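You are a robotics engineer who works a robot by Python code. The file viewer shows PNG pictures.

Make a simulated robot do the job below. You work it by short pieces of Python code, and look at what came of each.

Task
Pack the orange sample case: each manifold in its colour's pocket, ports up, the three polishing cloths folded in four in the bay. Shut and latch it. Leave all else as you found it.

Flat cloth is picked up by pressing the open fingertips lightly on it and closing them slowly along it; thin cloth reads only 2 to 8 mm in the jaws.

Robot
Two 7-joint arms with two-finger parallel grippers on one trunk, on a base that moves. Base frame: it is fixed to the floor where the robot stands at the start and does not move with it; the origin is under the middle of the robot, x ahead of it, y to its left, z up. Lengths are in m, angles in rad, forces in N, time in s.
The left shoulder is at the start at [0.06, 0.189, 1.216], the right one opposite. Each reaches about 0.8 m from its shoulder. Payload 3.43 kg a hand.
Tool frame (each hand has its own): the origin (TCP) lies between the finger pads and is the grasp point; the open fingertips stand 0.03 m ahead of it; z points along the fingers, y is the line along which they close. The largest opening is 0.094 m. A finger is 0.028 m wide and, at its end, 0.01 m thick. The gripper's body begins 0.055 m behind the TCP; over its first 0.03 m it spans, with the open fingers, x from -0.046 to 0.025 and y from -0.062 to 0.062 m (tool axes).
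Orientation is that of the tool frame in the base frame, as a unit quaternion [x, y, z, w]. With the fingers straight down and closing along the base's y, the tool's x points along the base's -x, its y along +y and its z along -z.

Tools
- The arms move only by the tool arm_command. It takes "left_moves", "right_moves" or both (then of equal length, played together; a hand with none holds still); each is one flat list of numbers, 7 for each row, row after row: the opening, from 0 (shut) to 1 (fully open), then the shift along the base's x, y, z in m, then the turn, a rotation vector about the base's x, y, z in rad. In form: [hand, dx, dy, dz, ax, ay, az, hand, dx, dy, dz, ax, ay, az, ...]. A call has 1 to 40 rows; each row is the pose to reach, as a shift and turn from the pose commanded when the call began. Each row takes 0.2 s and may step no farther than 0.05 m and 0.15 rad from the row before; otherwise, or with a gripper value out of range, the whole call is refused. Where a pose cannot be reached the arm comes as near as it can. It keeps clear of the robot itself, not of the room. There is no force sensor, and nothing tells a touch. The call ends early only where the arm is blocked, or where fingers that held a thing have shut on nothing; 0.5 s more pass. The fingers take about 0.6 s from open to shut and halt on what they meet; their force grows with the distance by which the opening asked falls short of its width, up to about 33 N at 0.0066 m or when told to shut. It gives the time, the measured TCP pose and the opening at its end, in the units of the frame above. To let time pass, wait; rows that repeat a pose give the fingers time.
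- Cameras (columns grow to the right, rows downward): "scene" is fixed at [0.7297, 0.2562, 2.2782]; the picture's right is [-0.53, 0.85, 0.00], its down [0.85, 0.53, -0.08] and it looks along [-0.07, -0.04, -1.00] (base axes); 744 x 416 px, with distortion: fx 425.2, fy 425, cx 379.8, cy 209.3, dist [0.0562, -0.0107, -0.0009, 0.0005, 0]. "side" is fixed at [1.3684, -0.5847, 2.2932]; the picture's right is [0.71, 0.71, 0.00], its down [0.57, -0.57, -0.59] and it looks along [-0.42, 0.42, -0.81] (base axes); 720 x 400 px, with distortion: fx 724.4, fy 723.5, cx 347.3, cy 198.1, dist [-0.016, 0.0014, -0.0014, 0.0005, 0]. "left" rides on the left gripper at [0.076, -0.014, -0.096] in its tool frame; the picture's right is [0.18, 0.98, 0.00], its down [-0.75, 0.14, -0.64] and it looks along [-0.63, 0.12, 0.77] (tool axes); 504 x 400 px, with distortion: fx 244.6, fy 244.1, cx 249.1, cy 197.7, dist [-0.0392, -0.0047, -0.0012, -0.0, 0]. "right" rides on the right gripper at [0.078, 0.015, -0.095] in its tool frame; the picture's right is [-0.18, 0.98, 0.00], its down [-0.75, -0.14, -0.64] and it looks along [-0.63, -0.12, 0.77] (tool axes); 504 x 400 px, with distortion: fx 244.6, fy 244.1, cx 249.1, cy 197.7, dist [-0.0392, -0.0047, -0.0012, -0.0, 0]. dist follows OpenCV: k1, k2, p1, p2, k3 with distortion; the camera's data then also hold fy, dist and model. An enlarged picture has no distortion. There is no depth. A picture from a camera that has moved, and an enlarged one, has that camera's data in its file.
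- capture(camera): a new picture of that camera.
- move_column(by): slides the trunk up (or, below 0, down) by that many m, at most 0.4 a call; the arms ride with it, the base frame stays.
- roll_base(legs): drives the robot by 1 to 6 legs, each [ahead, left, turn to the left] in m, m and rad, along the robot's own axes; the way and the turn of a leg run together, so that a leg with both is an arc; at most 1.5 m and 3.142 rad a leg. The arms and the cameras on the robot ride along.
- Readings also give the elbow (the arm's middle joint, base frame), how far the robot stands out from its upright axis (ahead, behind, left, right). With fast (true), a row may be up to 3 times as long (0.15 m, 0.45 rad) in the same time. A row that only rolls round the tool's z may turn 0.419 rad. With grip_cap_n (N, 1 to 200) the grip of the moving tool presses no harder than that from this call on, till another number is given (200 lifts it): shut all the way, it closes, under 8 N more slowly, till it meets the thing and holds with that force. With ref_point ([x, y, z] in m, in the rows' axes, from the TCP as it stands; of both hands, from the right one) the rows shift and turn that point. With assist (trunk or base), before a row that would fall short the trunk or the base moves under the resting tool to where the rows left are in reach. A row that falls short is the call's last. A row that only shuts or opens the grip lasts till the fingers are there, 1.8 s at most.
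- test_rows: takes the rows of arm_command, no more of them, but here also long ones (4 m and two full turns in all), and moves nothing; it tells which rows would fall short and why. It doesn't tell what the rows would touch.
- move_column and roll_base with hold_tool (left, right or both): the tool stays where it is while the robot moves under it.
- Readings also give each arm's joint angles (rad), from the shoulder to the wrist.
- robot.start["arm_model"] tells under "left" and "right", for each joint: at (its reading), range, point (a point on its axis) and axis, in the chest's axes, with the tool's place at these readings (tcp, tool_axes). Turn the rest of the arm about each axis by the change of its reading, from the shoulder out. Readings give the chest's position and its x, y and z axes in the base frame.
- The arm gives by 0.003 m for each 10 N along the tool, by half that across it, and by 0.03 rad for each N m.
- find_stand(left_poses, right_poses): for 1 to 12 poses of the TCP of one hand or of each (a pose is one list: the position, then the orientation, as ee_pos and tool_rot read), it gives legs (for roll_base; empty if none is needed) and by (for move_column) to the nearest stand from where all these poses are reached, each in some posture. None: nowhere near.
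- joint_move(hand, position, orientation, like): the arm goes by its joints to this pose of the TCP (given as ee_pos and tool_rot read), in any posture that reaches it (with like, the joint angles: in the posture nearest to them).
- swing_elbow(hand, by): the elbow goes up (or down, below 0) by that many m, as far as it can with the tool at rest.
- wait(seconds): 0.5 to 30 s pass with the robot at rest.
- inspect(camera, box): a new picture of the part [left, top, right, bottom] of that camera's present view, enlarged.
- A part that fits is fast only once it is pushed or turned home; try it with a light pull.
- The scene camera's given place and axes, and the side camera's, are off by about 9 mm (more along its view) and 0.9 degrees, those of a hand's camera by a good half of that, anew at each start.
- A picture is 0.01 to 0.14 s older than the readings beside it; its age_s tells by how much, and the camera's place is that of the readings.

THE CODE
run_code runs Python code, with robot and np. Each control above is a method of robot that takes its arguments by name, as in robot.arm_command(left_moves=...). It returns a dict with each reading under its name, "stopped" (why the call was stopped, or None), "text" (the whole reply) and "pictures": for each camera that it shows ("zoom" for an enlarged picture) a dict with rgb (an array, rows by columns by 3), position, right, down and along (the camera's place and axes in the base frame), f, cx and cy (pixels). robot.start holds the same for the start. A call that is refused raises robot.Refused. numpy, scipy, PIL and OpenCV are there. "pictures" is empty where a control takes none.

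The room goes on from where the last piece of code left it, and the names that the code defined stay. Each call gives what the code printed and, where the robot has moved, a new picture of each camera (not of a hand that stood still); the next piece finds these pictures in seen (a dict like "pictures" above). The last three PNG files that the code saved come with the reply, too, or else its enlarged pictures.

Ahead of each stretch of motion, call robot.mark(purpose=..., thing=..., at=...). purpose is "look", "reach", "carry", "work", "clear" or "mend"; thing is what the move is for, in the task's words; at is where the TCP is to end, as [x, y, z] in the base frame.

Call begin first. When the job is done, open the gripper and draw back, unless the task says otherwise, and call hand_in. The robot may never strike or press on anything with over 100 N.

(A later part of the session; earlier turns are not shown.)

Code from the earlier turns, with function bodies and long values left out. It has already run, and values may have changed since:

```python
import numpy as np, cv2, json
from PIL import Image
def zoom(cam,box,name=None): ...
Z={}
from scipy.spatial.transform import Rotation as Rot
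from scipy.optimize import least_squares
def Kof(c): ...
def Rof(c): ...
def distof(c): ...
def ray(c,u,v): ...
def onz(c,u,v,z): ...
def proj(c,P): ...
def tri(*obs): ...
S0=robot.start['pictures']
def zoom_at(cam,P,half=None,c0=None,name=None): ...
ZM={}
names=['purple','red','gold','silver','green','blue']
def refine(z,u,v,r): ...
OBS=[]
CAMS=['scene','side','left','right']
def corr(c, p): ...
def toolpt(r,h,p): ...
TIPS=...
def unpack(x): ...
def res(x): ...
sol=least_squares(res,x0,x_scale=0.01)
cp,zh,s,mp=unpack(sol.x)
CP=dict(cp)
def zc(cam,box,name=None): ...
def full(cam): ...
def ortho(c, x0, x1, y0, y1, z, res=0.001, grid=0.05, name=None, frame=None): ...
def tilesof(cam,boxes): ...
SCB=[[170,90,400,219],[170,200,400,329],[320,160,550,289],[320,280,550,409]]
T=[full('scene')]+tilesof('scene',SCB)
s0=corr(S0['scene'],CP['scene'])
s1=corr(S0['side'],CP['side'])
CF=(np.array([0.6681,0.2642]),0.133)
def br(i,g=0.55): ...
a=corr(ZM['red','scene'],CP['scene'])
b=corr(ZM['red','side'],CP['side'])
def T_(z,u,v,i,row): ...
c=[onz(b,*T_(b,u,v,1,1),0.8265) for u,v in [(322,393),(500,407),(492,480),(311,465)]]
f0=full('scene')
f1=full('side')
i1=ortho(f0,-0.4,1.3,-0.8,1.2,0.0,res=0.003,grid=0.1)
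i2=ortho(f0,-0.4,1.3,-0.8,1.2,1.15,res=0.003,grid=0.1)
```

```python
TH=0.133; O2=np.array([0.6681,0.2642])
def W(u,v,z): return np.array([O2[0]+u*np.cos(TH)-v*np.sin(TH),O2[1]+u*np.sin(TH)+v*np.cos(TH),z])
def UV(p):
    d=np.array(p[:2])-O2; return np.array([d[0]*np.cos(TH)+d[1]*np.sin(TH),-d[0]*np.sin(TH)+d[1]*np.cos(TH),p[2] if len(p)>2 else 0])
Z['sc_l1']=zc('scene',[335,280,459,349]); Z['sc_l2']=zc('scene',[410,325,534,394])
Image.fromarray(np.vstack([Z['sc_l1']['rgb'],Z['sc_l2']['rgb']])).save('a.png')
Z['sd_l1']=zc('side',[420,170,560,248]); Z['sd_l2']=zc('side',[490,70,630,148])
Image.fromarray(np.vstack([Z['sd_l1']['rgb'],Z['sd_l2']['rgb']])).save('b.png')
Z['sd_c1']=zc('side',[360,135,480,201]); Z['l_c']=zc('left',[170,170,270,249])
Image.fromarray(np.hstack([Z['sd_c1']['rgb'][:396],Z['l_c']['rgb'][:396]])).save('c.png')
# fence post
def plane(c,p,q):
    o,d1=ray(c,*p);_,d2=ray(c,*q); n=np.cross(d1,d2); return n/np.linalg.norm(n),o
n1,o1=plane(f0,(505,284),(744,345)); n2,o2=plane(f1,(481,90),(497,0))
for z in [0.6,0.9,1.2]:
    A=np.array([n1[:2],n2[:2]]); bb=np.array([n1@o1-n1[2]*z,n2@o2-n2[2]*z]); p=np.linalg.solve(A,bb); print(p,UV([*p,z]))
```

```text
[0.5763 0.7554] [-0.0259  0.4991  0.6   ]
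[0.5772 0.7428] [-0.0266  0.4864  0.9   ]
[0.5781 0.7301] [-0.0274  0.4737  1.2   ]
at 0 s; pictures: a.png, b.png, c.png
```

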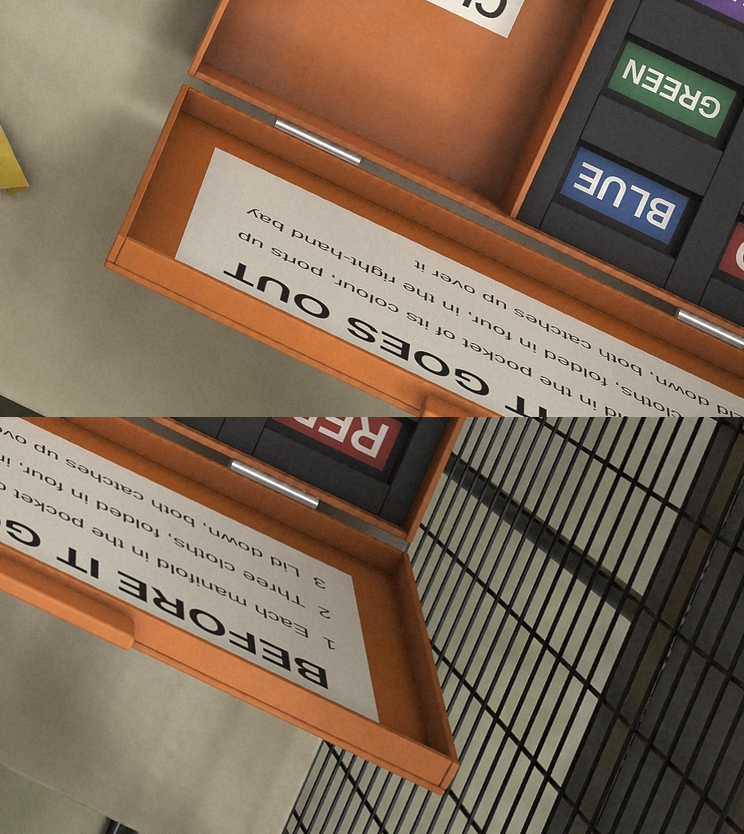

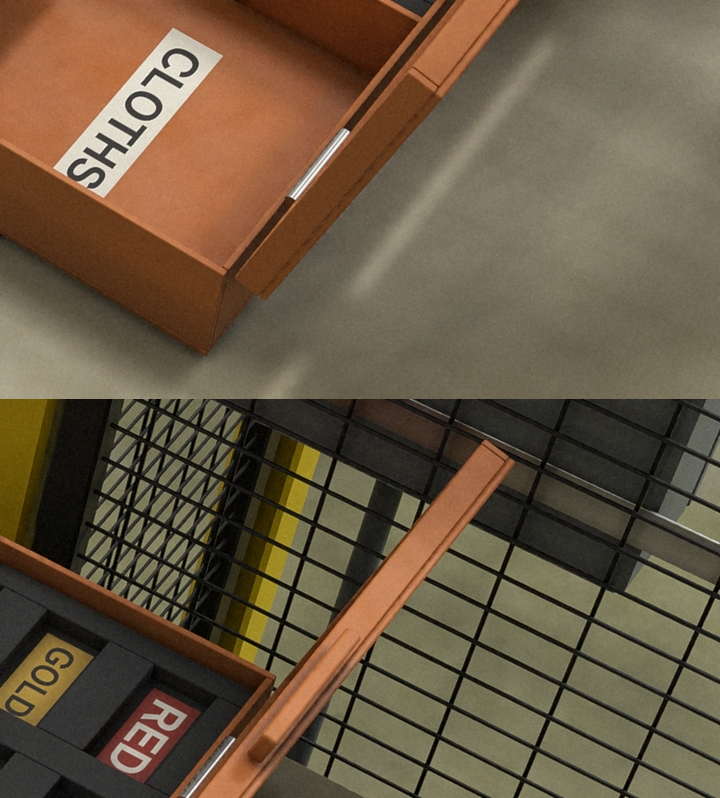

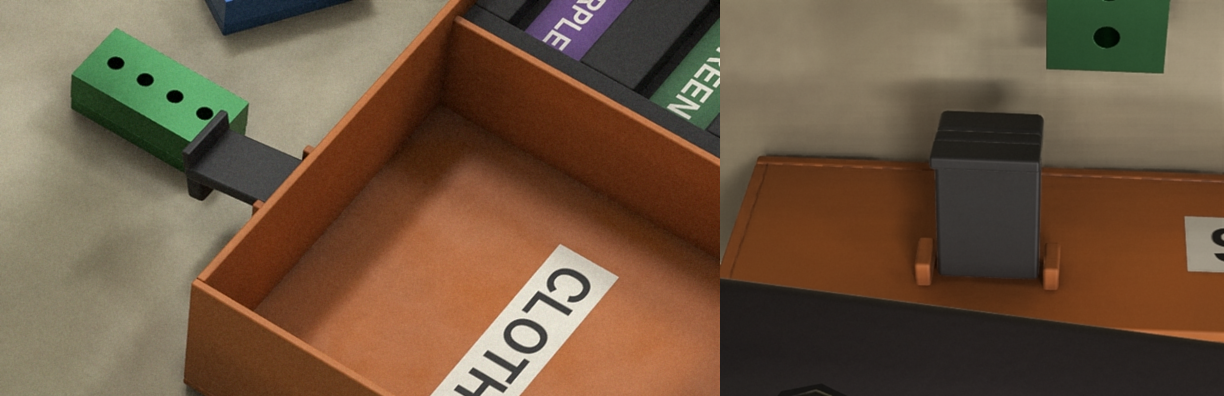

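```python
def tu(n,*o):
    p,e=tri(*o); print(n,UV(p),e); return UV(p)
a1,a2,b1,b2=Z['sc_l1'],Z['sc_l2'],Z['sd_l1'],Z['sd_l2']
tu('lid top R inner',(a1,115,237),(b1,414,67)); tu('lid top R outer',(a1,105,264),(b1,441,97))
tu('lid bot R inner',(a1,186,86),(b1,236,279))
tu('lid top L inner',(a2,458,762-417),(b2,485,440-399)); tu('lid top L outer',(a2,446,795-417),(b2,515,461-399))
tu('hinge R',(a1,277,123),(b1,292,197)); tu('hinge R2',(a1,360,161),(b1,347,130))
tu('rim BR',(a1,189,75),(b1,224,275))
print('case bottom',UV(onz(b1,206,354,0.80)),UV(onz(Z['sd_c1'],184,383,0.80)))
c1,lc=Z['sd_c1'],Z['l_c']
tu('hook top R',(c1,185,146),(lc,932-720,158)); tu('hook top L',(c1,223,110),(lc,1042-720,161))
tu('tab bottom R',(c1,188,193),(lc,941-720,112)); tu('ear R top',(c1,254,204),(lc,918-720,262))
sp=Z['sc_p']; 
tu('L hook top',(sp,462,26),(Z['sd_p'],146,77)); tu('L hook top2',(sp,505,45),(Z['sd_p'],171,50))
# arm model
AM=robot.start['arm_model']
def fk(h,q,pts=False):
    m=AM[h]; R=np.eye(3); t=np.zeros(3); P=[]
    for i in range(7):
        p=np.array(m['point'][i]); ax=np.array(m['axis'][i]); P.append(R@p+t)
        Ri=Rot.from_rotvec(ax/np.linalg.norm(ax)*(q[i]-m['at'][i])).as_matrix()
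        t=R@(p-Ri@p)+t; R=R@Ri
    pos=R@np.array(m['tcp'])+t; Rt=R@np.array(m['tool_axes']).T
    return (pos,Rt,P) if pts else (pos,Rt)
R0=Rot.from_quat([0,1,0,0])
def RZ(psi): return Rot.from_rotvec([0,0,psi])*R0
def ik(h,p,R,base,cz=1.2154,q0=None):
    Rb=Rot.from_rotvec([0,0,base[2]]); pc=Rb.inv().apply(np.array(p)-[base[0],base[1],cz]); Rc=Rb.inv()*R
    rg=np.array(AM[h]['range']); q0=np.array(AM[h]['at'] if q0 is None else q0)
    def f(q):
        a,b=fk(h,q); return np.r_[a-pc,0.2*(Rot.from_matrix(b)*Rc.inv()).as_rotvec(),0.0005*(q-q0)]
    s=least_squares(f,np.clip(q0,rg[:,0]+.02,rg[:,1]-.02),bounds=(rg[:,0]+0.01,rg[:,1]-0.01)); return s.x,np.linalg.norm(s.fun[:6])
POCK={'silver':(0.0398,0.3407),'gold':(0.1032,0.3407),'red':(0.1667,0.3407),'purple':(0.0398,0.2452),'green':(0.1032,0.2452),'blue':(0.1667,0.2452)}
B1=[*W(-0.41,-0.11,0)[:2],-0.167]; print(B1)
for n in names:
    m=mp[n]; q,e=ik('left',[m[0],m[1],0.843],RZ(m[2]),B1); print(n,q,round(e,4))
    q,e=ik('left',W(*POCK[n],0.89),RZ(TH+np.pi/2),B1); print('   pocket',q,round(e,4))
```

```text
lid top R inner [ 0.2673 -0.0018  1.0812] [0.001, 0.001]
lid top R outer [ 0.2818 -0.0008  1.0712] [0.0007, 0.0007]
lid bot R inner [0.2129 0.0007 0.8734] [0.0004, 0.0004]
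lid top L inner [0.2655 0.3963 1.0754] [0.0006, 0.0006]
lid top L outer [0.2817 0.3989 1.0695] [0.0001, 0.0001]
hinge R [0.2097 0.0539 0.8768] [0.0, 0.0]
hinge R2 [0.2095 0.1035 0.8762] [0.0005, 0.0005]
rim BR [ 0.207  -0.0003  0.8726] [0.0003, 0.0003]
case bottom [0.2054 0.0027 0.8   ] [-0.0013  0.0014  0.8   ]
hook top R [-0.0499  0.0647  0.8607] [0.0009, 0.0009]
hook top L [-0.0492  0.0934  0.8584] [0.0001, 0.0001]
tab bottom R [-0.0451  0.0634  0.8344] [0.0001, 0.0001]
ear R top [-0.0089  0.0581  0.8594] [0.0002, 0.0002]
L hook top [-0.0493  0.3021  0.8602] [0.0003, 0.0003]
L hook top2 [-0.0501  0.3321  0.8584] [0.0002, 0.0002]
[np.float64(0.27630780921692305), np.float64(0.10080208311793874), -0.167]
purple [-0.9643  1.285   0.1916  1.0099  0.0029  0.6553  2.8829] 0.0
   pocket [ 0.8177  0.7862  0.4881  1.558  -0.0019  0.311   1.0549] 0.0
red [-0.5125  0.98    0.4464  1.392   0.0048  0.3243  1.3604] 0.0
   pocket [ 0.8546  1.3442  0.0887  0.8268 -0.0009  0.8836  1.0169] 0.0
gold [-0.4141  0.6821  0.7905  1.824  -0.0094 -0.1539  0.5933] 0.0
   pocket [ 0.9222  1.1     0.2496  1.1449 -0.0013  0.6487  0.9497] 0.0
silver [-0.2107  0.8519  0.5692  1.5732  0.008   0.1487  0.0557] 0.0
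   pocket [ 1.0054  0.9325  0.3737  1.3586 -0.002   0.4784  0.8672] 0.0
green [ 0.5705  0.6285  0.8941  1.8917  0.0003 -0.271  -0.2658] 0.0
   pocket [ 0.7473  0.937   0.3691  1.3556 -0.001   0.4816  1.1245] 0.0
blue [ 0.9453  0.6784  0.7968  1.8053  0.0056 -0.1373  0.3436] 0.0
   pocket [ 0.6928  1.136   0.2238  1.1    -0.0007  0.6835  1.1786] 0.0
at 0 s; pictures: none, as the robot has not moved
```

```python
from scipy.interpolate import PchipInterpolator
ST={'r':robot.start}; OPEN={'left':1.0,'right':1.0}
def upd(r):
    if 'left_ee_pos' in r: ST['r']=r
    return r
def pose(h): r=ST['r']; return np.array(r[h+'_ee_pos'],float),Rot.from_quat(r[h+'_tool_rot'])
def status():
    r=ST['r']
    for h in ['left','right']:
        p,R=pose(h); print(h,p,'uv',UV(p),'rot',(R*R0.inv()).as_rotvec(),'gap',r[h+'_finger_gap'],'q',r[h+'_joint angles'])
    print('t',r['time_s'],'base',r['robot x, y, heading'],'chest',r['chest position'],'stopped',r['stopped'])
def unwrap_rv(rv,prev):
    a=np.linalg.norm(rv)
    if a<1e-6: return rv
    alt=rv/a*(a-2*np.pi)
    return alt if np.linalg.norm(alt-prev)<np.linalg.norm(rv-prev) else rv
def plan(wps,v=0.045,w=0.135):
    # wps: {hand:[(pos,Rot or None,opening or None[,min rows]),...]} equal lengths
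    K={};nseg=len(next(iter(wps.values()))); n=np.ones(nseg,int)
    for h,L in wps.items():
        p0,Rs=pose(h); k=[np.r_[OPEN[h],np.zeros(6)]]
        for i,wp in enumerate(L):
            p,R,o=wp[:3]; pr=k[-1]
            k.append(np.r_[pr[0] if o is None else o, pr[1:4] if p is None else np.array(p)-p0, pr[4:] if R is None else unwrap_rv((R*Rs.inv()).as_rotvec(),pr[4:])])
            d=k[-1]-pr; n[i]=max(n[i],np.ceil(np.linalg.norm(d[1:4])/v),np.ceil(np.linalg.norm(d[4:])/w),wp[3] if len(wp)>3 else 1)
        K[h]=np.array(k)
    for it in range(200):
        t=np.r_[0,np.cumsum(n)]; out={}; bad=set()
        for h,k in K.items():
            rows=PchipInterpolator(t,k,axis=0)(np.arange(t[-1]+1)) if nseg>1 else k[0]+np.outer(np.arange(t[-1]+1)/t[-1],k[1]-k[0])
            rows[:,0]=np.clip(rows[:,0],0,1)
            dp=np.linalg.norm(np.diff(rows[:,1:4],axis=0),axis=1); Rr=Rot.from_rotvec(rows[:,4:]); da=(Rr[1:]*Rr[:-1].inv()).magnitude()
            for j in np.nonzero((dp>min(0.049,v*1.15))|(da>0.147))[0]: bad.add(int(np.searchsorted(t,j,side='right')-1))
            out[h]=rows[1:]
        if not bad: break
        for b in bad: n[b]+=1
    return out
def kw(rows): return {h+'_moves':[float(x) for x in np.round(r,5).ravel()] for h,r in rows.items()}
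def test(wps,**k):
    rows=plan(wps,**k); n=len(next(iter(rows.values()))); print('rows',n)
    if n>40: idx=np.unique(np.linspace(0,n-1,40).astype(int)); rows={h:r[idx] for h,r in rows.items()}
    t=robot.test_rows(**kw(rows)); print(t['text']); return t
def play(rows,**extra):
    n=len(next(iter(rows.values()))); i=0
    while i<n:
        j=min(n,i+40); part={}
        for h,r in rows.items():
            q=r[i:j].copy()
            if i>0:
                q[:,1:4]-=r[i-1,1:4]; q[:,4:]=(Rot.from_rotvec(q[:,4:])*Rot.from_rotvec(r[i-1,4:]).inv()).as_rotvec()
            part[h]=q
        r=upd(robot.arm_command(**kw(part),**extra))
        for h in rows: OPEN[h]=float(part[h][-1,0])
        if r['stopped']: print('STOPPED',r['stopped']); print(r['text'][:600]); break
        if 'short' in r['text'].lower(): print(r['text'][:800]); break
        i=j
    return r
def go(wps,v=0.045,w=0.135,**extra): return play(plan(wps,v,w),**extra)
def grip(d,n=1,**extra):
    return play({h:np.array([[o,0,0,0,0,0,0]]*n,float) for h,o in d.items()},**extra)
def mark(p,t,at): robot.mark(purpose=p,thing=t,at=[round(float(x),3) for x in at])
def roll_to(x,y,hd,**k):
    bx,by,bh=ST['r']['robot x, y, heading']; d=np.array([x-bx,y-by]); dt=hd-bh
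    # a leg with a turn is an arc: the chord is turned by half the turn
    a=bh+dt/2; s=1 if abs(dt)<1e-6 else (dt/2)/np.sin(dt/2)
    leg=[float(s*(d[0]*np.cos(a)+d[1]*np.sin(a))),float(s*(-d[0]*np.sin(a)+d[1]*np.cos(a))),float(dt)]
    r=upd(robot.roll_base(legs=[leg],**k)); print(leg,r['stopped']); return r
mark('reach','green manifold',[0.794,0.362,1.01])
r=roll_to(*B1); print(r['text']); status()
```

```text
[0.2671764830072444, 0.12145997088314239, -0.166] None
time_s: 2.5
left_ee_pos: [0.7928, 0.3633, 1.0085]
left_tool_rot: [0.085, 0.996, -0.001, 0.001]
left_finger_gap: 0.094
left_joint angles: [0.363, 0.62, 0.328, 1.543, 0.003, 0.648, -0.374]
left_elbow: [0.6009, 0.325, 1.41]
right_ee_pos: [0.6062, -0.0265, 1.0398]
right_tool_rot: [0.082, 0.997, 0.002, 0.002]
right_finger_gap: 0.094
right_joint angles: [-0.389, 0.236, 0.408, 2.063, 0.003, 0.428, 0.387]
right_elbow: [0.46, -0.0599, 1.477]
trunk travel left (down, up): [-0.788, 0.202]
robot x, y, heading: [0.2726, 0.0992, -0.168]
stands out: [0.52, 0.25, 0.41, 0.27]
chest position: [0.2789, 0.1002, 1.2156]
chest axes: [[0.9869, -0.1611, -0.0027], [0.1611, 0.9869, -0.0012], [0.0029, 0.0007, 1.0]]
left [0.7928 0.3633 1.0085] uv [0.1367 0.0817 1.0085] rot [-0.002  -0.002  -0.1703] gap 0.094 q [0.363, 0.62, 0.328, 1.543, 0.003, 0.648, -0.374]
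right [ 0.6062 -0.0265  1.0398] uv [-0.0999 -0.2799  1.0398] rot [ 0.004  -0.004  -0.1641] gap 0.094 q [-0.389, 0.236, 0.408, 2.063, 0.003, 0.428, 0.387]
t 2.5 base [0.2726, 0.0992, -0.168] chest [0.2789, 0.1002, 1.2156] stopped None
at 2 s; pictures: scene, right, left, side
```

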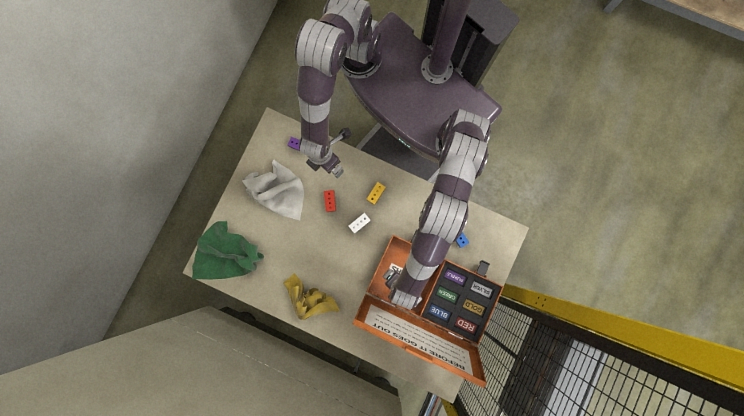

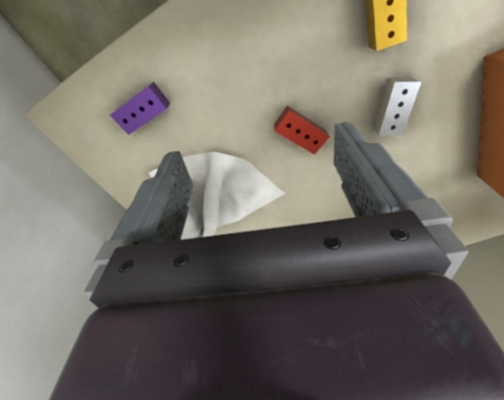

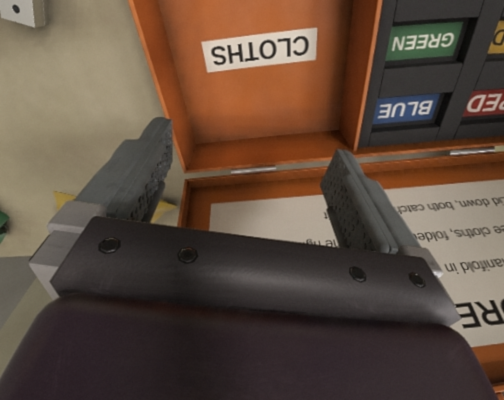

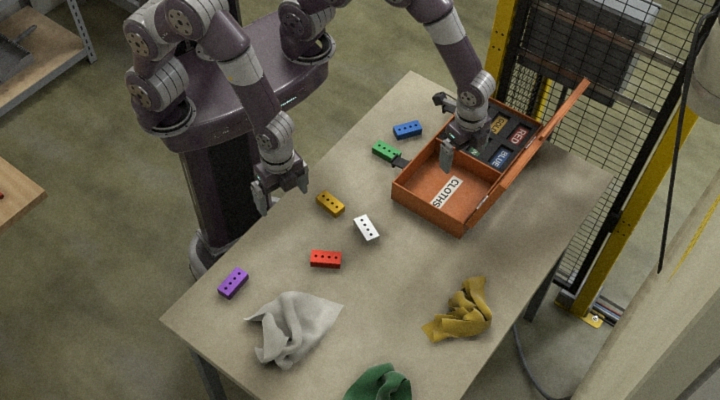

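```python
ZH=zh; SH=s; MP={n:np.array(m) for n,m in mp.items()}
def holes_of(m,z=None): return np.array([[m[0]+(k-1.5)*SH*np.cos(m[2]),m[1]+(k-1.5)*SH*np.sin(m[2]),ZH if z is None else z] for k in range(4)])
def zoom_pts(cam,P,margin=25,c0=None,raw=False):
    c=c0 or full(cam); uv=proj(c,P); H,Wd=c['rgb'].shape[:2]
    lo=uv.min(0)-margin; hi=uv.max(0)+margin; ce=(lo+hi)/2; hw=max((hi-lo)[0]/2,(hi-lo)[1]/2*Wd/H,Wd/12); hw=min(hw,Wd/2); hh=hw*H/Wd
    ce[0]=min(max(ce[0],hw),Wd-hw); ce[1]=min(max(ce[1],hh),H-hh)
    box=[float(ce[0]-hw),float(ce[1]-hh),float(ce[0]+hw),float(ce[1]+hh)]
    return zoom(cam,box) if raw else zc(cam,box)
def find_holes(z,P,c=None,tol=0.008):
    # dark round blobs near the predicted places of the 4 holes
    c=c or z; uv=proj(c,P); d=np.linalg.norm(P-np.array(c['position']),axis=1).mean(); r=0.0037*c['f']/d
    g=z['rgb'].max(2).astype(np.float32); k=int(r*3.2)|1
    bg=cv2.morphologyEx(cv2.GaussianBlur(g,(0,0),1),cv2.MORPH_CLOSE,cv2.getStructuringElement(cv2.MORPH_ELLIPSE,(k,k)))
    m=(g<0.72*bg).astype(np.uint8); m=cv2.morphologyEx(m,cv2.MORPH_OPEN,np.ones((3,3),np.uint8))
    n,lab,st,ce=cv2.connectedComponentsWithStats(m)
    cand=np.array([ce[i] for i in range(1,n) if 0.3*np.pi*r*r<st[i,4]<1.9*np.pi*r*r and max(st[i,2:4])<3.2*r]).reshape(-1,2)
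    best=None
    for c0 in cand:
        for k0 in range(4):
            sh=c0-uv[k0]
            if np.linalg.norm(sh)>tol*c['f']/d: continue
            D=np.linalg.norm((uv+sh)[:,None]-cand[None],axis=2); j=D.argmin(1); ok=D.min(1)<1.2*r
            sc_=ok.sum()-0.001*np.linalg.norm(sh)
            if best is None or sc_>best[0]: best=(sc_,{k:cand[j[k]] for k in range(4) if ok[k]})
    return {} if best is None else best[1]
cr=full('right')
for n in ['purple','red','silver','gold']:
    P=holes_of(MP[n]); z=zoom_pts('right',P,c0=cr,raw=True); c=corr(z,CP['right']); h=find_holes(z,P,c,tol=0.012)
    print(n,[(k,(onz(c,*uv,ZH)-P[k])[:2]) for k,uv in h.items()])
    for k,uv in h.items(): OBS.append(('right',z,n,k,*uv))
m=MP['green']; B=ST['r']['robot x, y, heading']
def rel(a,l,z):
    B=ST['r']['robot x, y, heading']; return np.array([B[0]+a*np.cos(B[2])-l*np.sin(B[2]),B[1]+a*np.sin(B[2])+l*np.cos(B[2]),z])
wp={'left':[([m[0]+0.02,m[1],0.96],RZ(m[2]),0.7),([m[0],m[1],0.885],None,0.65)],'right':[(rel(0.25,-0.40,1.05),None,1),(rel(0.2,-0.5,1.05),None,1)]}
test(wp);
```

```text
purple [(0, array([0.0027, 0.0045])), (1, array([0.0028, 0.0044])), (2, array([0.0029, 0.0041])), (3, array([0.003 , 0.0039]))]
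red [(0, array([0.0022, 0.0008])), (1, array([0.0021, 0.0006])), (2, array([0.002 , 0.0004])), (3, array([0.0019, 0.0002]))]
silver [(0, array([ 0.0024, -0.0017])), (1, array([ 0.0023, -0.0016])), (2, array([ 0.0021, -0.0015])), (3, array([ 0.0021, -0.0014]))]
gold []
rows 11
every row is in reach
at 2 s; pictures: scene, side, 051_zoom.png, 052_zoom.png, 053_zoom.png
```

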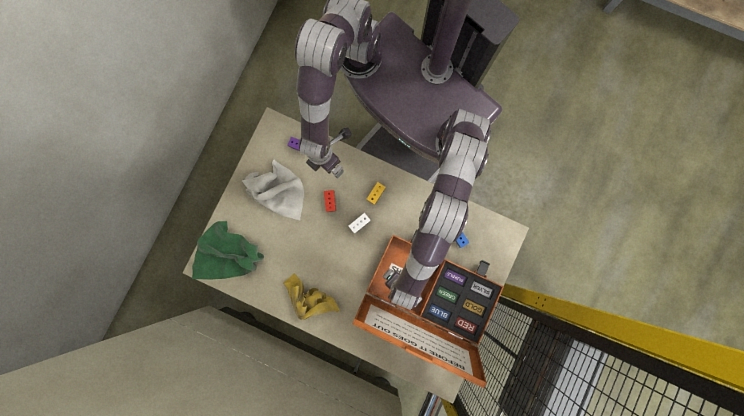

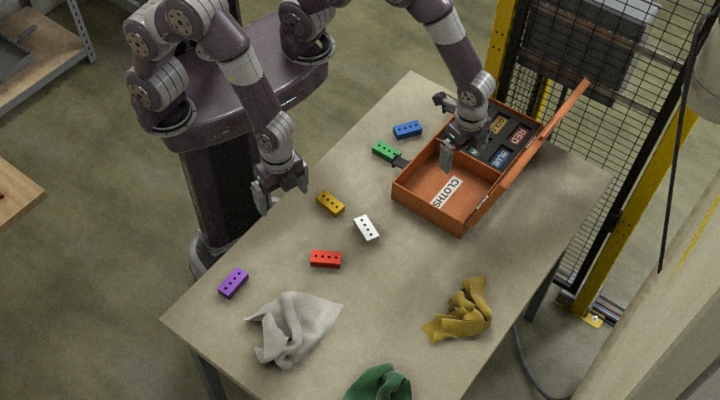

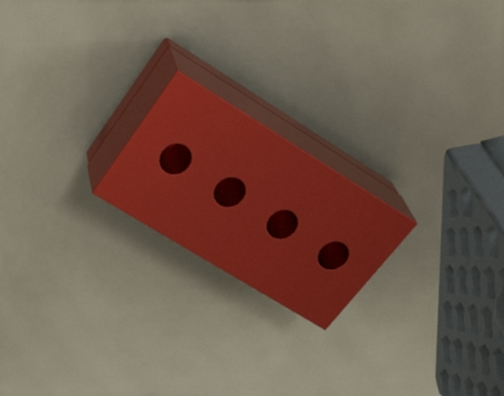

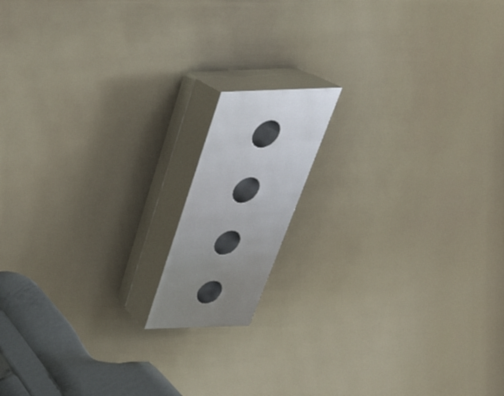

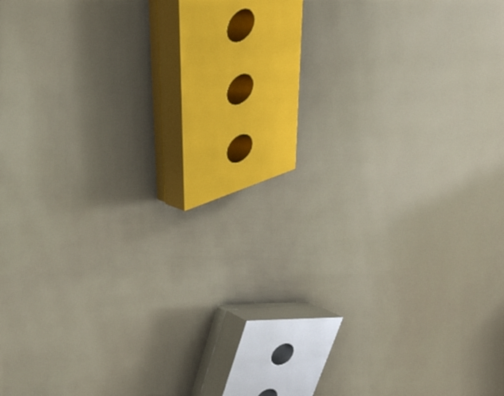

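```python
mark('reach','green manifold',[m[0],m[1],0.885])
go(wp); status()
cl=full('left'); P=holes_of(MP['green']); z=zoom_pts('left',P,c0=cl,raw=True); c=corr(z,CP['left']); h=find_holes(z,P,c,tol=0.009)
print([(k,(onz(c,*uv,ZH)-P[k])[:2]) for k,uv in h.items()])
for k,uv in h.items(): OBS.append(('left',z,'green',k,*uv))
P=holes_of(MP['blue']); z=zoom_pts('left',P,c0=cl,raw=True); c=corr(z,CP['left']); h=find_holes(z,P,c,tol=0.009)
print([(k,(onz(c,*uv,ZH)-P[k])[:2]) for k,uv in h.items()])
for k,uv in h.items(): OBS.append(('left',z,'blue',k,*uv))
```

```text
left [0.5596 0.3598 0.8868] uv [-0.0949  0.1091  0.8868] rot [ 0.002  -0.004   0.1361] gap 0.0611 q [0.571, 0.449, 0.874, 2.021, 0.002, -0.206, -0.274]
right [ 0.3843 -0.4282  1.0503] uv [-0.3731 -0.6487  1.0503] rot [ 0.008  -0.008  -0.1641] gap 0.094 q [1.18, 0.298, 0.374, 1.93, 0.019, 0.545, -1.194]
t 5.7 base [0.2726, 0.0992, -0.168] chest [0.2762, 0.0989, 1.2153] stopped None
[]
[(0, array([-0.0004,  0.0003])), (1, array([-0.0005,  0.0002])), (2, array([-0.0005,  0.0001])), (3, array([-0.0006, -0.    ]))]
at 6 s; pictures: scene, right, left, side, 058_zoom.png, 059_zoom.png
```

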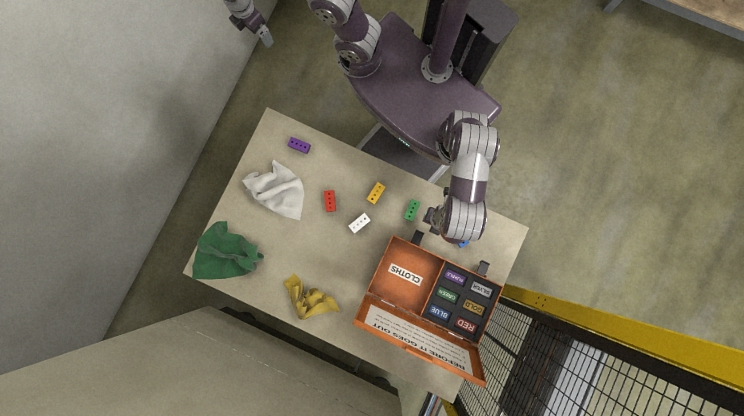

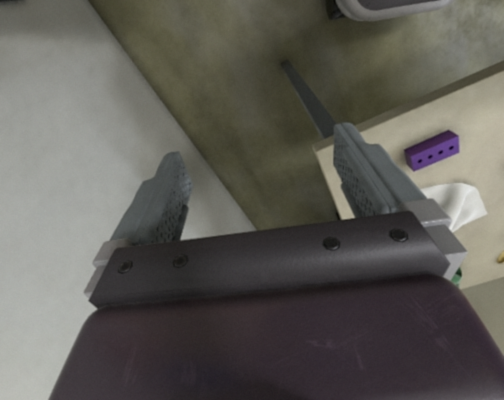

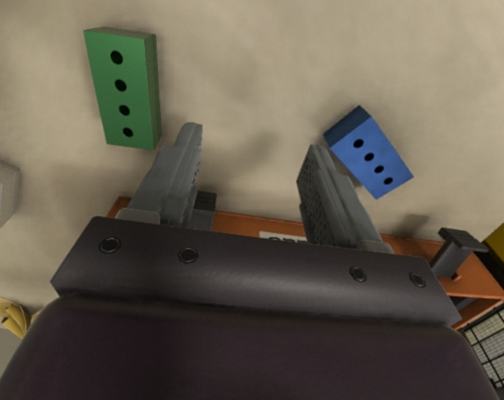

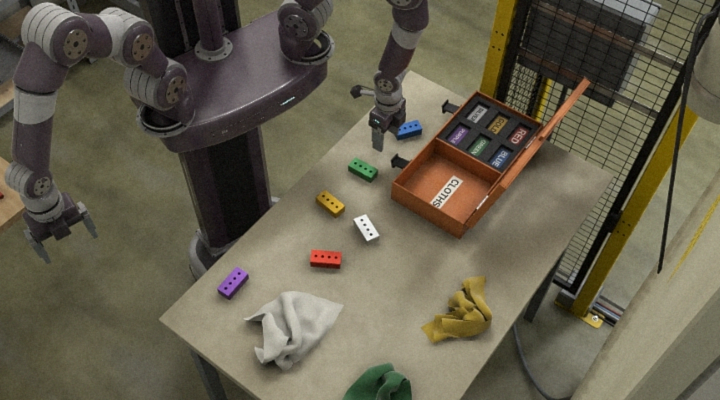

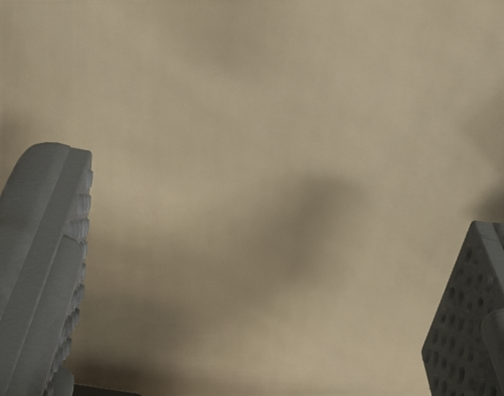

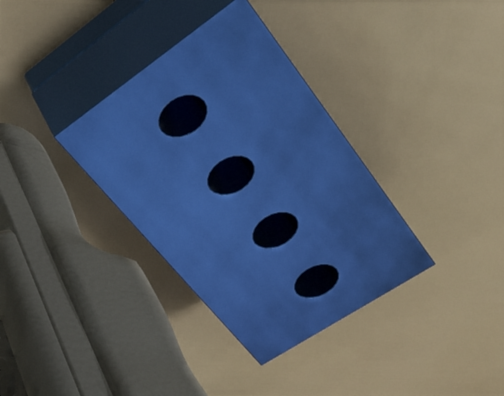

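```python
def fit_m(c,h,z=None):
    z=ZH if z is None else z
    ks=np.array(list(h.keys())); Q=np.array([onz(c,*h[k],z)[:2] for k in ks]); A=np.c_[np.ones(len(ks)),ks-1.5]
    co=np.linalg.lstsq(A,Q,rcond=None)[0]; return np.array([*co[0],np.arctan2(co[1][1],co[1][0])]),np.linalg.norm(co[1])
def locate(n,cam,tol=0.009,c0=None):
    P=holes_of(MP[n]); z=zoom_pts(cam,P,c0=c0,raw=True); c=corr(z,CP[cam]); h=find_holes(z,P,c,tol=tol)
    if len(h)<3: print(n,cam,'not found',len(h)); return None
    m,s=fit_m(c,h); print(n,cam,m,'d',m-MP[n],'pitch %.4f'%s,len(h)); return m,z,h
A=onz(cl,116,57,ZH);B_=onz(cl,127,132,ZH)
MP['green']=np.array([*(A+B_)[:2]/2,np.arctan2(*(B_-A)[1::-1])]); print(MP['green'])
fs=full('scene'); fd=full('side')
for n in names:
    locate(n,'side',c0=fd)
g1=locate('green','scene',c0=fs); g2=locate('green','left',c0=cl); g3=locate('green','side',c0=fd)
ortho([fs]+tilesof('scene',SCB),0.35,1.2,-0.4,0.8,0.80,name='a.png');
```

```text
[0.5588 0.2755 0.1636]
purple side [ 0.5803 -0.1814  1.7541] d [-0.0001 -0.      0.0003] pitch 0.0159 4
red side [0.6863 0.017  0.6825] d [ 0.0001 -0.0001 -0.0028] pitch 0.0160 4
gold side [0.5774 0.1371 0.002 ] d [ 0.      0.0001 -0.0009] pitch 0.0160 4
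silver side [ 0.6956  0.1453 -0.3142] d [ 0.     -0.     -0.0001] pitch 0.0160 4
green side [0.5595 0.2734 0.1673] d [ 0.0008 -0.0021  0.0038] pitch 0.0160 4
blue side [0.5489 0.4576 1.1351] d [0.0002 0.     0.0077] pitch 0.0157 4
green scene [0.5597 0.2732 0.1644] d [ 0.0009 -0.0023  0.0008] pitch 0.0160 4
green left [0.5589 0.2758 0.1683] d [0.0001 0.0003 0.0048] pitch 0.0157 3
green side [0.5596 0.2734 0.1664] d [ 0.0008 -0.0021  0.0028] pitch 0.0160 4
at 6 s; pictures: a.png
```

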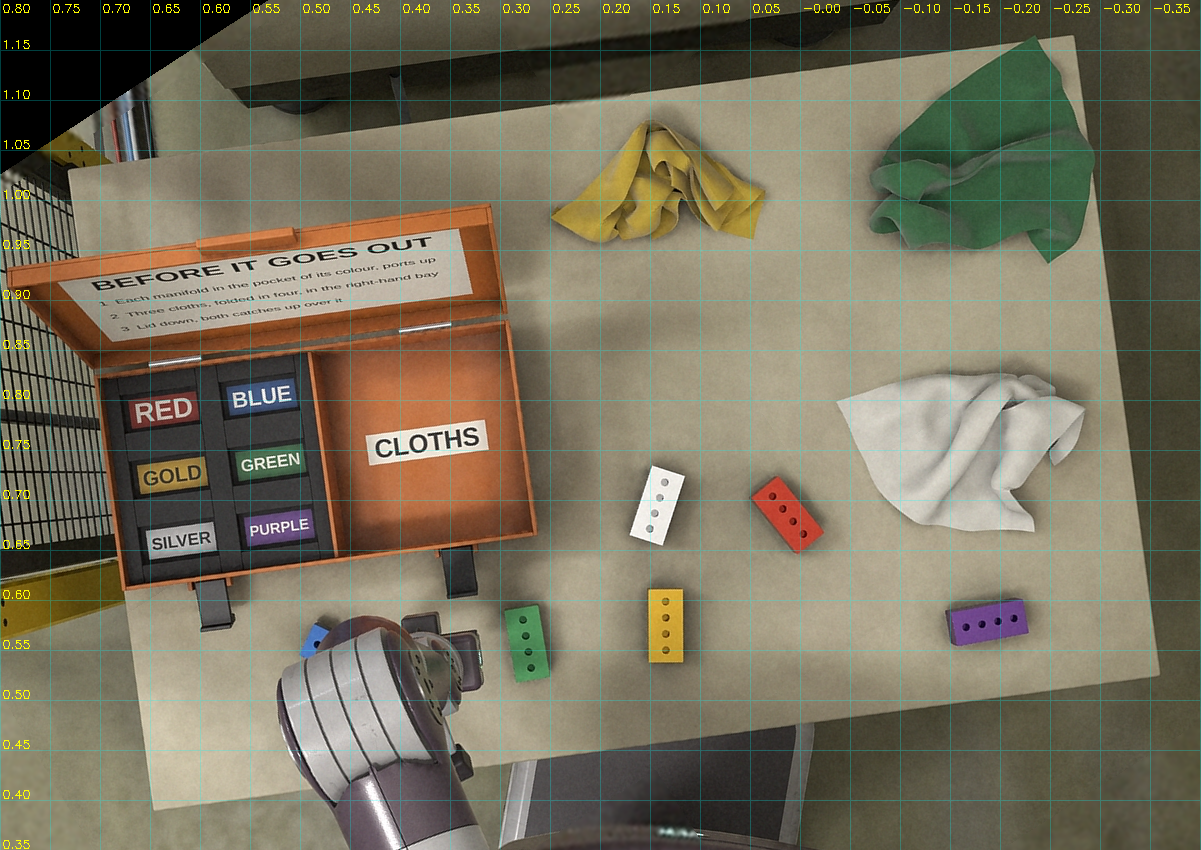

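```python
names2=names+['green2']
for cam,g in [('scene',g1),('left',g2),('side',g3)]:
    for k,uv in g[2].items(): OBS.append((cam,g[1],'green2',k,*uv))
def unpack(x):
    cp={c:x[6*i:6*i+6] for i,c in enumerate(CAMS)}; zh,s=x[24:26]; mp={n:x[26+3*i:29+3*i] for i,n in enumerate(names2)}; return cp,zh,s,mp
def res2(x):
    cp,zh,s,mp=unpack(x); r=[]
    for cam,z,n,k,u,v in OBS:
        m=mp[n]; P=[m[0]+(k-1.5)*s*np.cos(m[2]),m[1]+(k-1.5)*s*np.sin(m[2]),zh]
        sig=0.7 if cam in('scene','side') else 0.0015*z['f']/np.linalg.norm(P-z['position'])
        r+=list((proj(corr(z,cp[cam]),P)[0]-[u,v])/sig)
    for cam,z,P,uv in TIPS: r+=list((proj(corr(z,cp[cam]),P)[0]-uv)/8)
    for c in CAMS:
        st,sr=(0.006,0.01) if c in('scene','side') else (0.004,0.007)
        r+=list(cp[c][:3]/np.array([st,st,st*1.5]))+list(cp[c][3:]/sr)
    return np.array(r)
sol2=least_squares(res2,np.r_[sol.x,g1[0]],x_scale=0.01); cp2,zh2,s2,mp2=unpack(sol2.x)
print(cp2,zh2,s2); print({n:mp2[n]-mp[n] for n in names}, mp2['green2'])
zf=zoom('left',[170,100,340,235],'a.png')
zr=zoom('right',[150,100,390,290],'b.png')
```

```text
{'scene': array([-0.0005, -0.0036, -0.0085, -0.0131,  0.0027,  0.0171]), 'side': array([-0.0005, -0.0047,  0.0021,  0.0011,  0.0012,  0.0004]), 'left': array([-0.    ,  0.0002, -0.0011, -0.0048, -0.0104,  0.0073]), 'right': array([-0.0052, -0.0019, -0.0121, -0.0088,  0.0021,  0.0067])} 0.8238187891891102 0.016001879101384144
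{'purple': array([0.0009, 0.0003, 0.0039]), 'red': array([0.0004, 0.0014, 0.003 ]), 'gold': array([-0.0004,  0.0013,  0.004 ]), 'silver': array([-0.0001,  0.0019,  0.004 ]), 'green': array([-0.0014,  0.0021,  0.0028]), 'blue': array([-0.0018,  0.0024,  0.004 ])} [0.5586 0.2751 0.1703]
at 6 s; pictures: a.png, b.png
```

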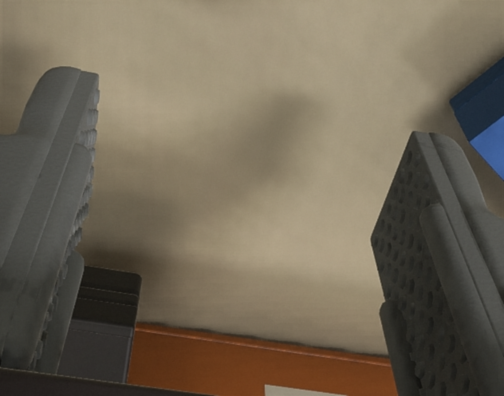

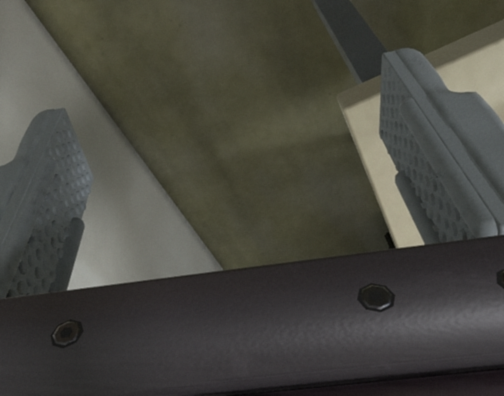

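```python
rr=ST['r']; gl=rr['left_finger_gap']/2; gr=rr['right_finger_gap']/2
FT=[('left',zf,(1,-gl),(99,73)),('left',zf,(1,gl),(413,131)),('left',zf,(-1,gl),(371,239)),
    ('right',zr,(1,-gr),(64,108)),('right',zr,(-1,-gr),(92,178)),('right',zr,(1,gr),(383,52)),('right',zr,(-1,gr),(380,137))]
for cam,z,(sx,y),uv in FT:
    print(cam,proj(corr(z,cp2[cam]),toolpt(rr,cam,[0.014*sx,y,0.03]))[0]-uv, z['f'])
def res3(x):
    r=list(res2(x[:-2])); cp=unpack(x)[0]; w,dy=x[-2:]
    for cam,z,(sx,y),uv in FT:
        r+=list((proj(corr(z,cp[cam]),toolpt(rr,cam,[w*sx,y+np.sign(y)*dy,0.03]))[0]-uv)/2.0)
    r+=[(w-0.014)/0.002,dy/0.0004]
    return np.array(r)
sol3=least_squares(res3,np.r_[sol2.x,0.014,0],x_scale=0.01); cp3,zh3,s3,mp3=unpack(sol3.x)
print(cp3,zh3,s3,sol3.x[-2:]); print({n:mp3[n]-mp[n] for n in names}, mp3['green2']); print(sol3.fun[-16:], sol2.cost, sol3.cost)
```

```text
left [-18.135   25.5052] 708.1
left [-26.9134  22.7957] 708.1
left [-25.7651  22.5945] 708.1
right [ 4.7716 27.6276] 497.6
right [ 5.2101 25.5465] 497.6
right [-7.0343 34.5472] 497.6
right [-6.7419 27.367 ] 497.6
{'scene': array([-0.0025, -0.0035, -0.0114, -0.0108,  0.0053,  0.0171]), 'side': array([ 0.0016, -0.0017, -0.0043,  0.0016,  0.0011,  0.0007]), 'left': array([-0.0048,  0.0042,  0.0006, -0.0002, -0.0119,  0.007 ]), 'right': array([-0.0047,  0.0077, -0.0086, -0.0164,  0.0058,  0.0073])} 0.8258310952741422 0.016006074324416163 [0.0137 0.0007]
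{'purple': array([ 0.0072, -0.0029,  0.0039]), 'red': array([ 0.0067, -0.0017,  0.0031]), 'gold': array([ 0.0059, -0.0017,  0.0042]), 'silver': array([ 0.0062, -0.0011,  0.0041]), 'green': array([ 0.0049, -0.0008,  0.0034]), 'blue': array([ 0.0044, -0.0005,  0.0044])} [0.5648 0.2722 0.1711]
[ 0.3257 -0.3542  0.242  -0.1292 -0.5117  0.24    0.2919  0.0123  0.6747  0.3927 -0.3606  1.3447 -0.3781 -0.3825 -0.157   1.6261] 13.162798795032415 26.026472481879722
at 6 s; pictures: none, as the robot has not moved
```

```python
FT2=[(c,z,s_,uv,rr) for c,z,s_,uv in FT]+[('left',Z['l_m'],(1,-0.047),(239,143),robot.start),('left',Z['l1'],(1,0.047),(456,131),robot.start),('left',Z['l1'],(-1,0.047),(399,250),robot.start)]
def res4(x):
    r=list(res2(x[:-4])); cp=unpack(x)[0]; w,dy,x0,z0=x[-4:]
    for cam,z,(sx,y),uv,rq in FT2:
        r+=list((proj(corr(z,cp[cam]),toolpt(rq,cam,[x0+w*sx,y+np.sign(y)*dy,0.03+z0]))[0]-uv)/(z['f']/450))
    r+=[(w-0.014)/0.002,dy/0.002,x0/0.001,z0/0.001]
    return np.array(r)
sol4=least_squares(res4,np.r_[sol3.x,0,0],x_scale=0.01); cp4,zh4,s4,mp4=unpack(sol4.x)
print(cp4,zh4,s4,sol4.x[-4:]); print({n:mp4[n]-mp[n] for n in names}, mp4['green2']); print(sol4.fun[-24:], sol4.cost)
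z=zoom('side',[345,105,425,165]); im=z['rgb'].copy()
for cpp,col in [(cp2,(255,0,0)),(cp4,(0,255,0))]:
    for sx in (1,-1):
        for y in (-gl-0.01,-gl,gl):
            u,v=proj(corr(z,cpp['side']),toolpt(rr,'left',[0.014*sx,y,0.03]))[0]; cv2.circle(im,(int(u),int(v)),2,col,-1)
Image.fromarray(br(im,0.7)).resize((1440,798)).save('a.png')
```

```text
{'scene': array([-0.0029, -0.0043, -0.0118, -0.0115,  0.0044,  0.0167]), 'side': array([ 0.0001, -0.0024, -0.0035,  0.0011,  0.0011,  0.0001]), 'left': array([-0.0047,  0.0034, -0.0018,  0.001 , -0.0122,  0.0058]), 'right': array([-0.0046,  0.0069, -0.0103, -0.0167,  0.0076,  0.0078])} 0.8270103608580018 0.01599998696716463 [0.0138 0.0012 0.0013 0.0003]
{'purple': array([ 0.0051, -0.0029,  0.0035]), 'red': array([ 0.0046, -0.0018,  0.0025]), 'gold': array([ 0.0039, -0.0019,  0.0036]), 'silver': array([ 0.0042, -0.0014,  0.0036]), 'green': array([ 0.003 , -0.0011,  0.0027]), 'blue': array([ 0.0025, -0.0007,  0.0039])} [0.5629 0.2719 0.1701]
[-0.2481 -0.7441  0.8678 -0.4761 -0.0037 -0.2593 -0.1891 -0.397   0.6275  0.367  -0.0962  1.756  -0.1192 -1.1625  0.1575 -0.3391 -0.1451  0.7558 -0.6331
  0.9455 -0.0982  0.6143  1.2845  0.2707] 26.089572601948948
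at 6 s; pictures: a.png
```

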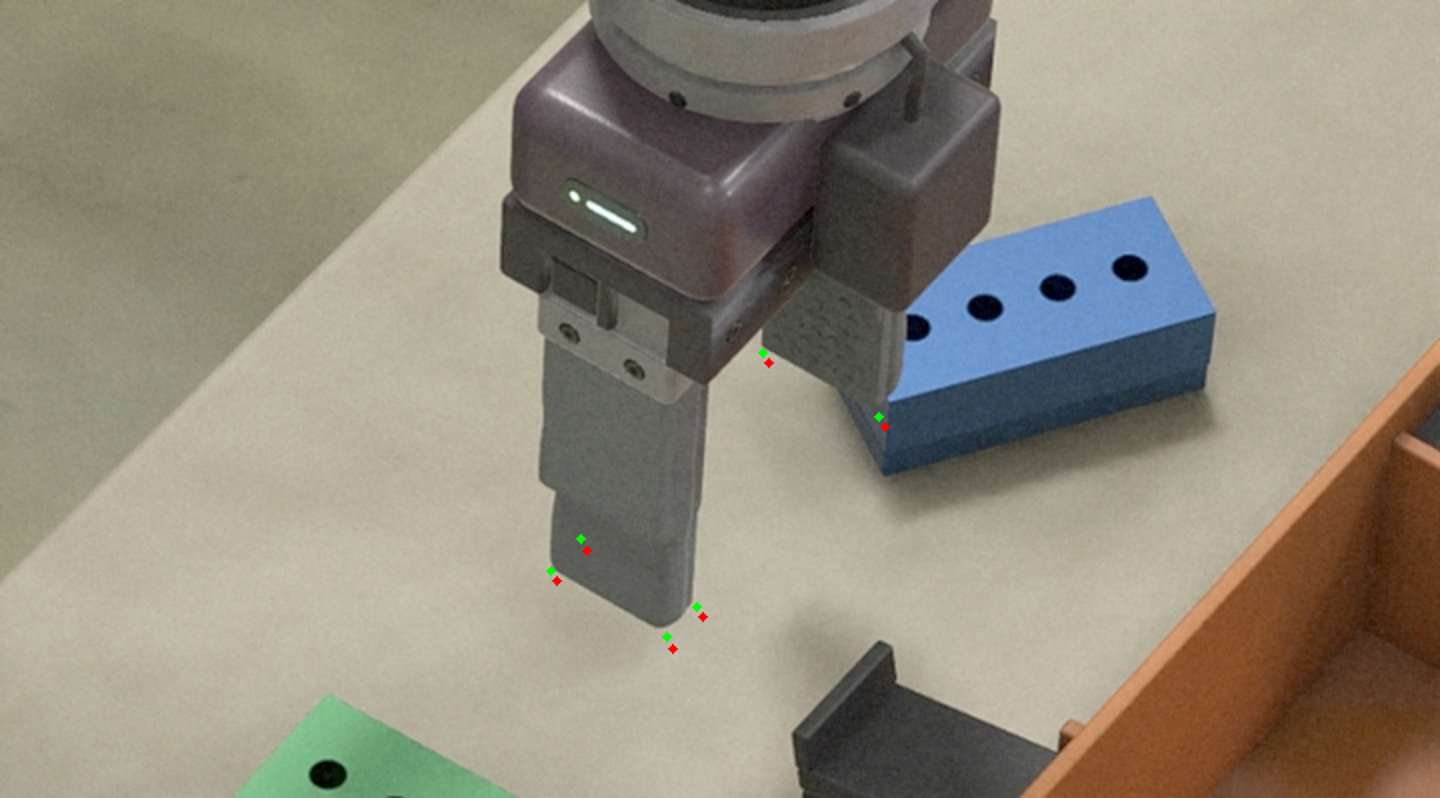

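```python
CP=dict(cp4); ZH=float(zh4); SH=0.016; MP={n:np.array(mp4[n]) for n in names}; MP['green']=np.array(mp4['green2'])
a=corr(Z['sc_case'],CP['scene']); b=corr(Z['sd_case'],CP['side'])
pFR=tri((b,179,241),(a,136,-2))[0]; pFL=tri((b,389,14),(a,594,213))[0]; pBR=tri((b,356,347),(a,25,236))[0]
print(pFR,pFL,pBR,np.arctan2(-(pFL-pFR)[0],(pFL-pFR)[1]))
O2=pFR[:2].copy(); TH=0.1365; CF=(O2,TH)
a=zc('scene',[415,255,515,335]); b=zc('side',[435,88,545,178])
zs=[tri(*o)[0][2] for o in [((a,515,182),(b,309,77)),((a,496,221),(b,349,97)),((a,474,273),(b,399,122)),((a,456,314),(b,439,142)),((a,433,366),(b,492,171)),((a,377,118),(b,227,168)),((a,358,157),(b,266,189)),((a,336,208),(b,318,217)),((a,294,300),(b,412,267))]]
ZL=float(np.mean(zs)); print('label z',ZL)
RES=0.0004; BOX=(-0.03,0.23,0.17,0.42)
TPL=ortho(a,*BOX,ZL,res=RES,grid=0,frame=CF)
hsv=cv2.cvtColor(TPL,cv2.COLOR_RGB2HSV); LAB={}
for n,(u,v) in POCK.items():
    r0,c0=int((BOX[1]-u)/RES),int((BOX[3]-v)/RES); w=hsv[r0-48:r0+48,c0-100:c0+100,2].astype(float)
    pr=np.median(w,axis=1); pc=np.median(np.r_[w[18:23],w[-23:-18]],axis=0)
    def edges(p):
        g=np.gradient(cv2.GaussianBlur(p[:,None],(0,0),1)[:,0]); h=len(p)//2; 
        i=np.argmax(g[:h//2]); j=len(p)-h//2+np.argmin(g[-(h//2):]); return i,j
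    i,j=edges(pr); k,l=edges(pc)
    LAB[n]=(BOX[1]-(r0-48+(i+j)/2)*RES,BOX[3]-(c0-100+(k+l)/2)*RES); print(n,np.array(LAB[n]),(j-i)*RES,(l-k)*RES)
i1=ortho(a,*BOX,ZL+0.012,res=RES,grid=0.02,frame=CF); i2=ortho(b,*BOX,ZL+0.012,res=RES,grid=0.02,frame=CF)
Image.fromarray(br(np.hstack([i1,i2]))).save('a.png')
m=MP['green']; mark('reach','green manifold',[m[0],m[1],0.875])
go({'left':[([m[0],m[1]+0.015,0.885],RZ(m[2]),0.62),([m[0],m[1],0.872],None,0.6)]}); status()
g=locate('green','left')
```

```text
[0.6717 0.2632 0.8736] [0.6182 0.6578 0.8715] [0.8767 0.2914 0.8706] 0.13475827106442254
label z 0.84835644715479
silver [0.0396 0.3424] 0.028 0.0664
gold [0.1036 0.3424] 0.028 0.0664
red [0.1676 0.3426] 0.028 0.066
purple [0.0396 0.2462] 0.028 0.066
green [0.1036 0.2462] 0.028 0.066
blue [0.1676 0.2464] 0.028 0.0664
left [0.563  0.2711 0.8718] uv [-0.1066  0.0226  0.8718] rot [0.004  0.004  0.1723] gap 0.058 q [0.136, 0.49, 0.92, 2.004, 0.01, -0.269, 0.187]
right [ 0.3845 -0.4287  1.0506] uv [-0.3787 -0.6464  1.0506] rot [ 0.008  -0.008  -0.1641] gap 0.094 q [1.18, 0.297, 0.372, 1.93, 0.019, 0.546, -1.194]
t 6.7 base [0.2727, 0.0992, -0.168] chest [0.2766, 0.0985, 1.2153] stopped None
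green left [0.5623 0.271  0.174 ] d [-0.0006 -0.0009  0.0038] pitch 0.0160 4
at 7 s; pictures: scene, left, side, a.png
```

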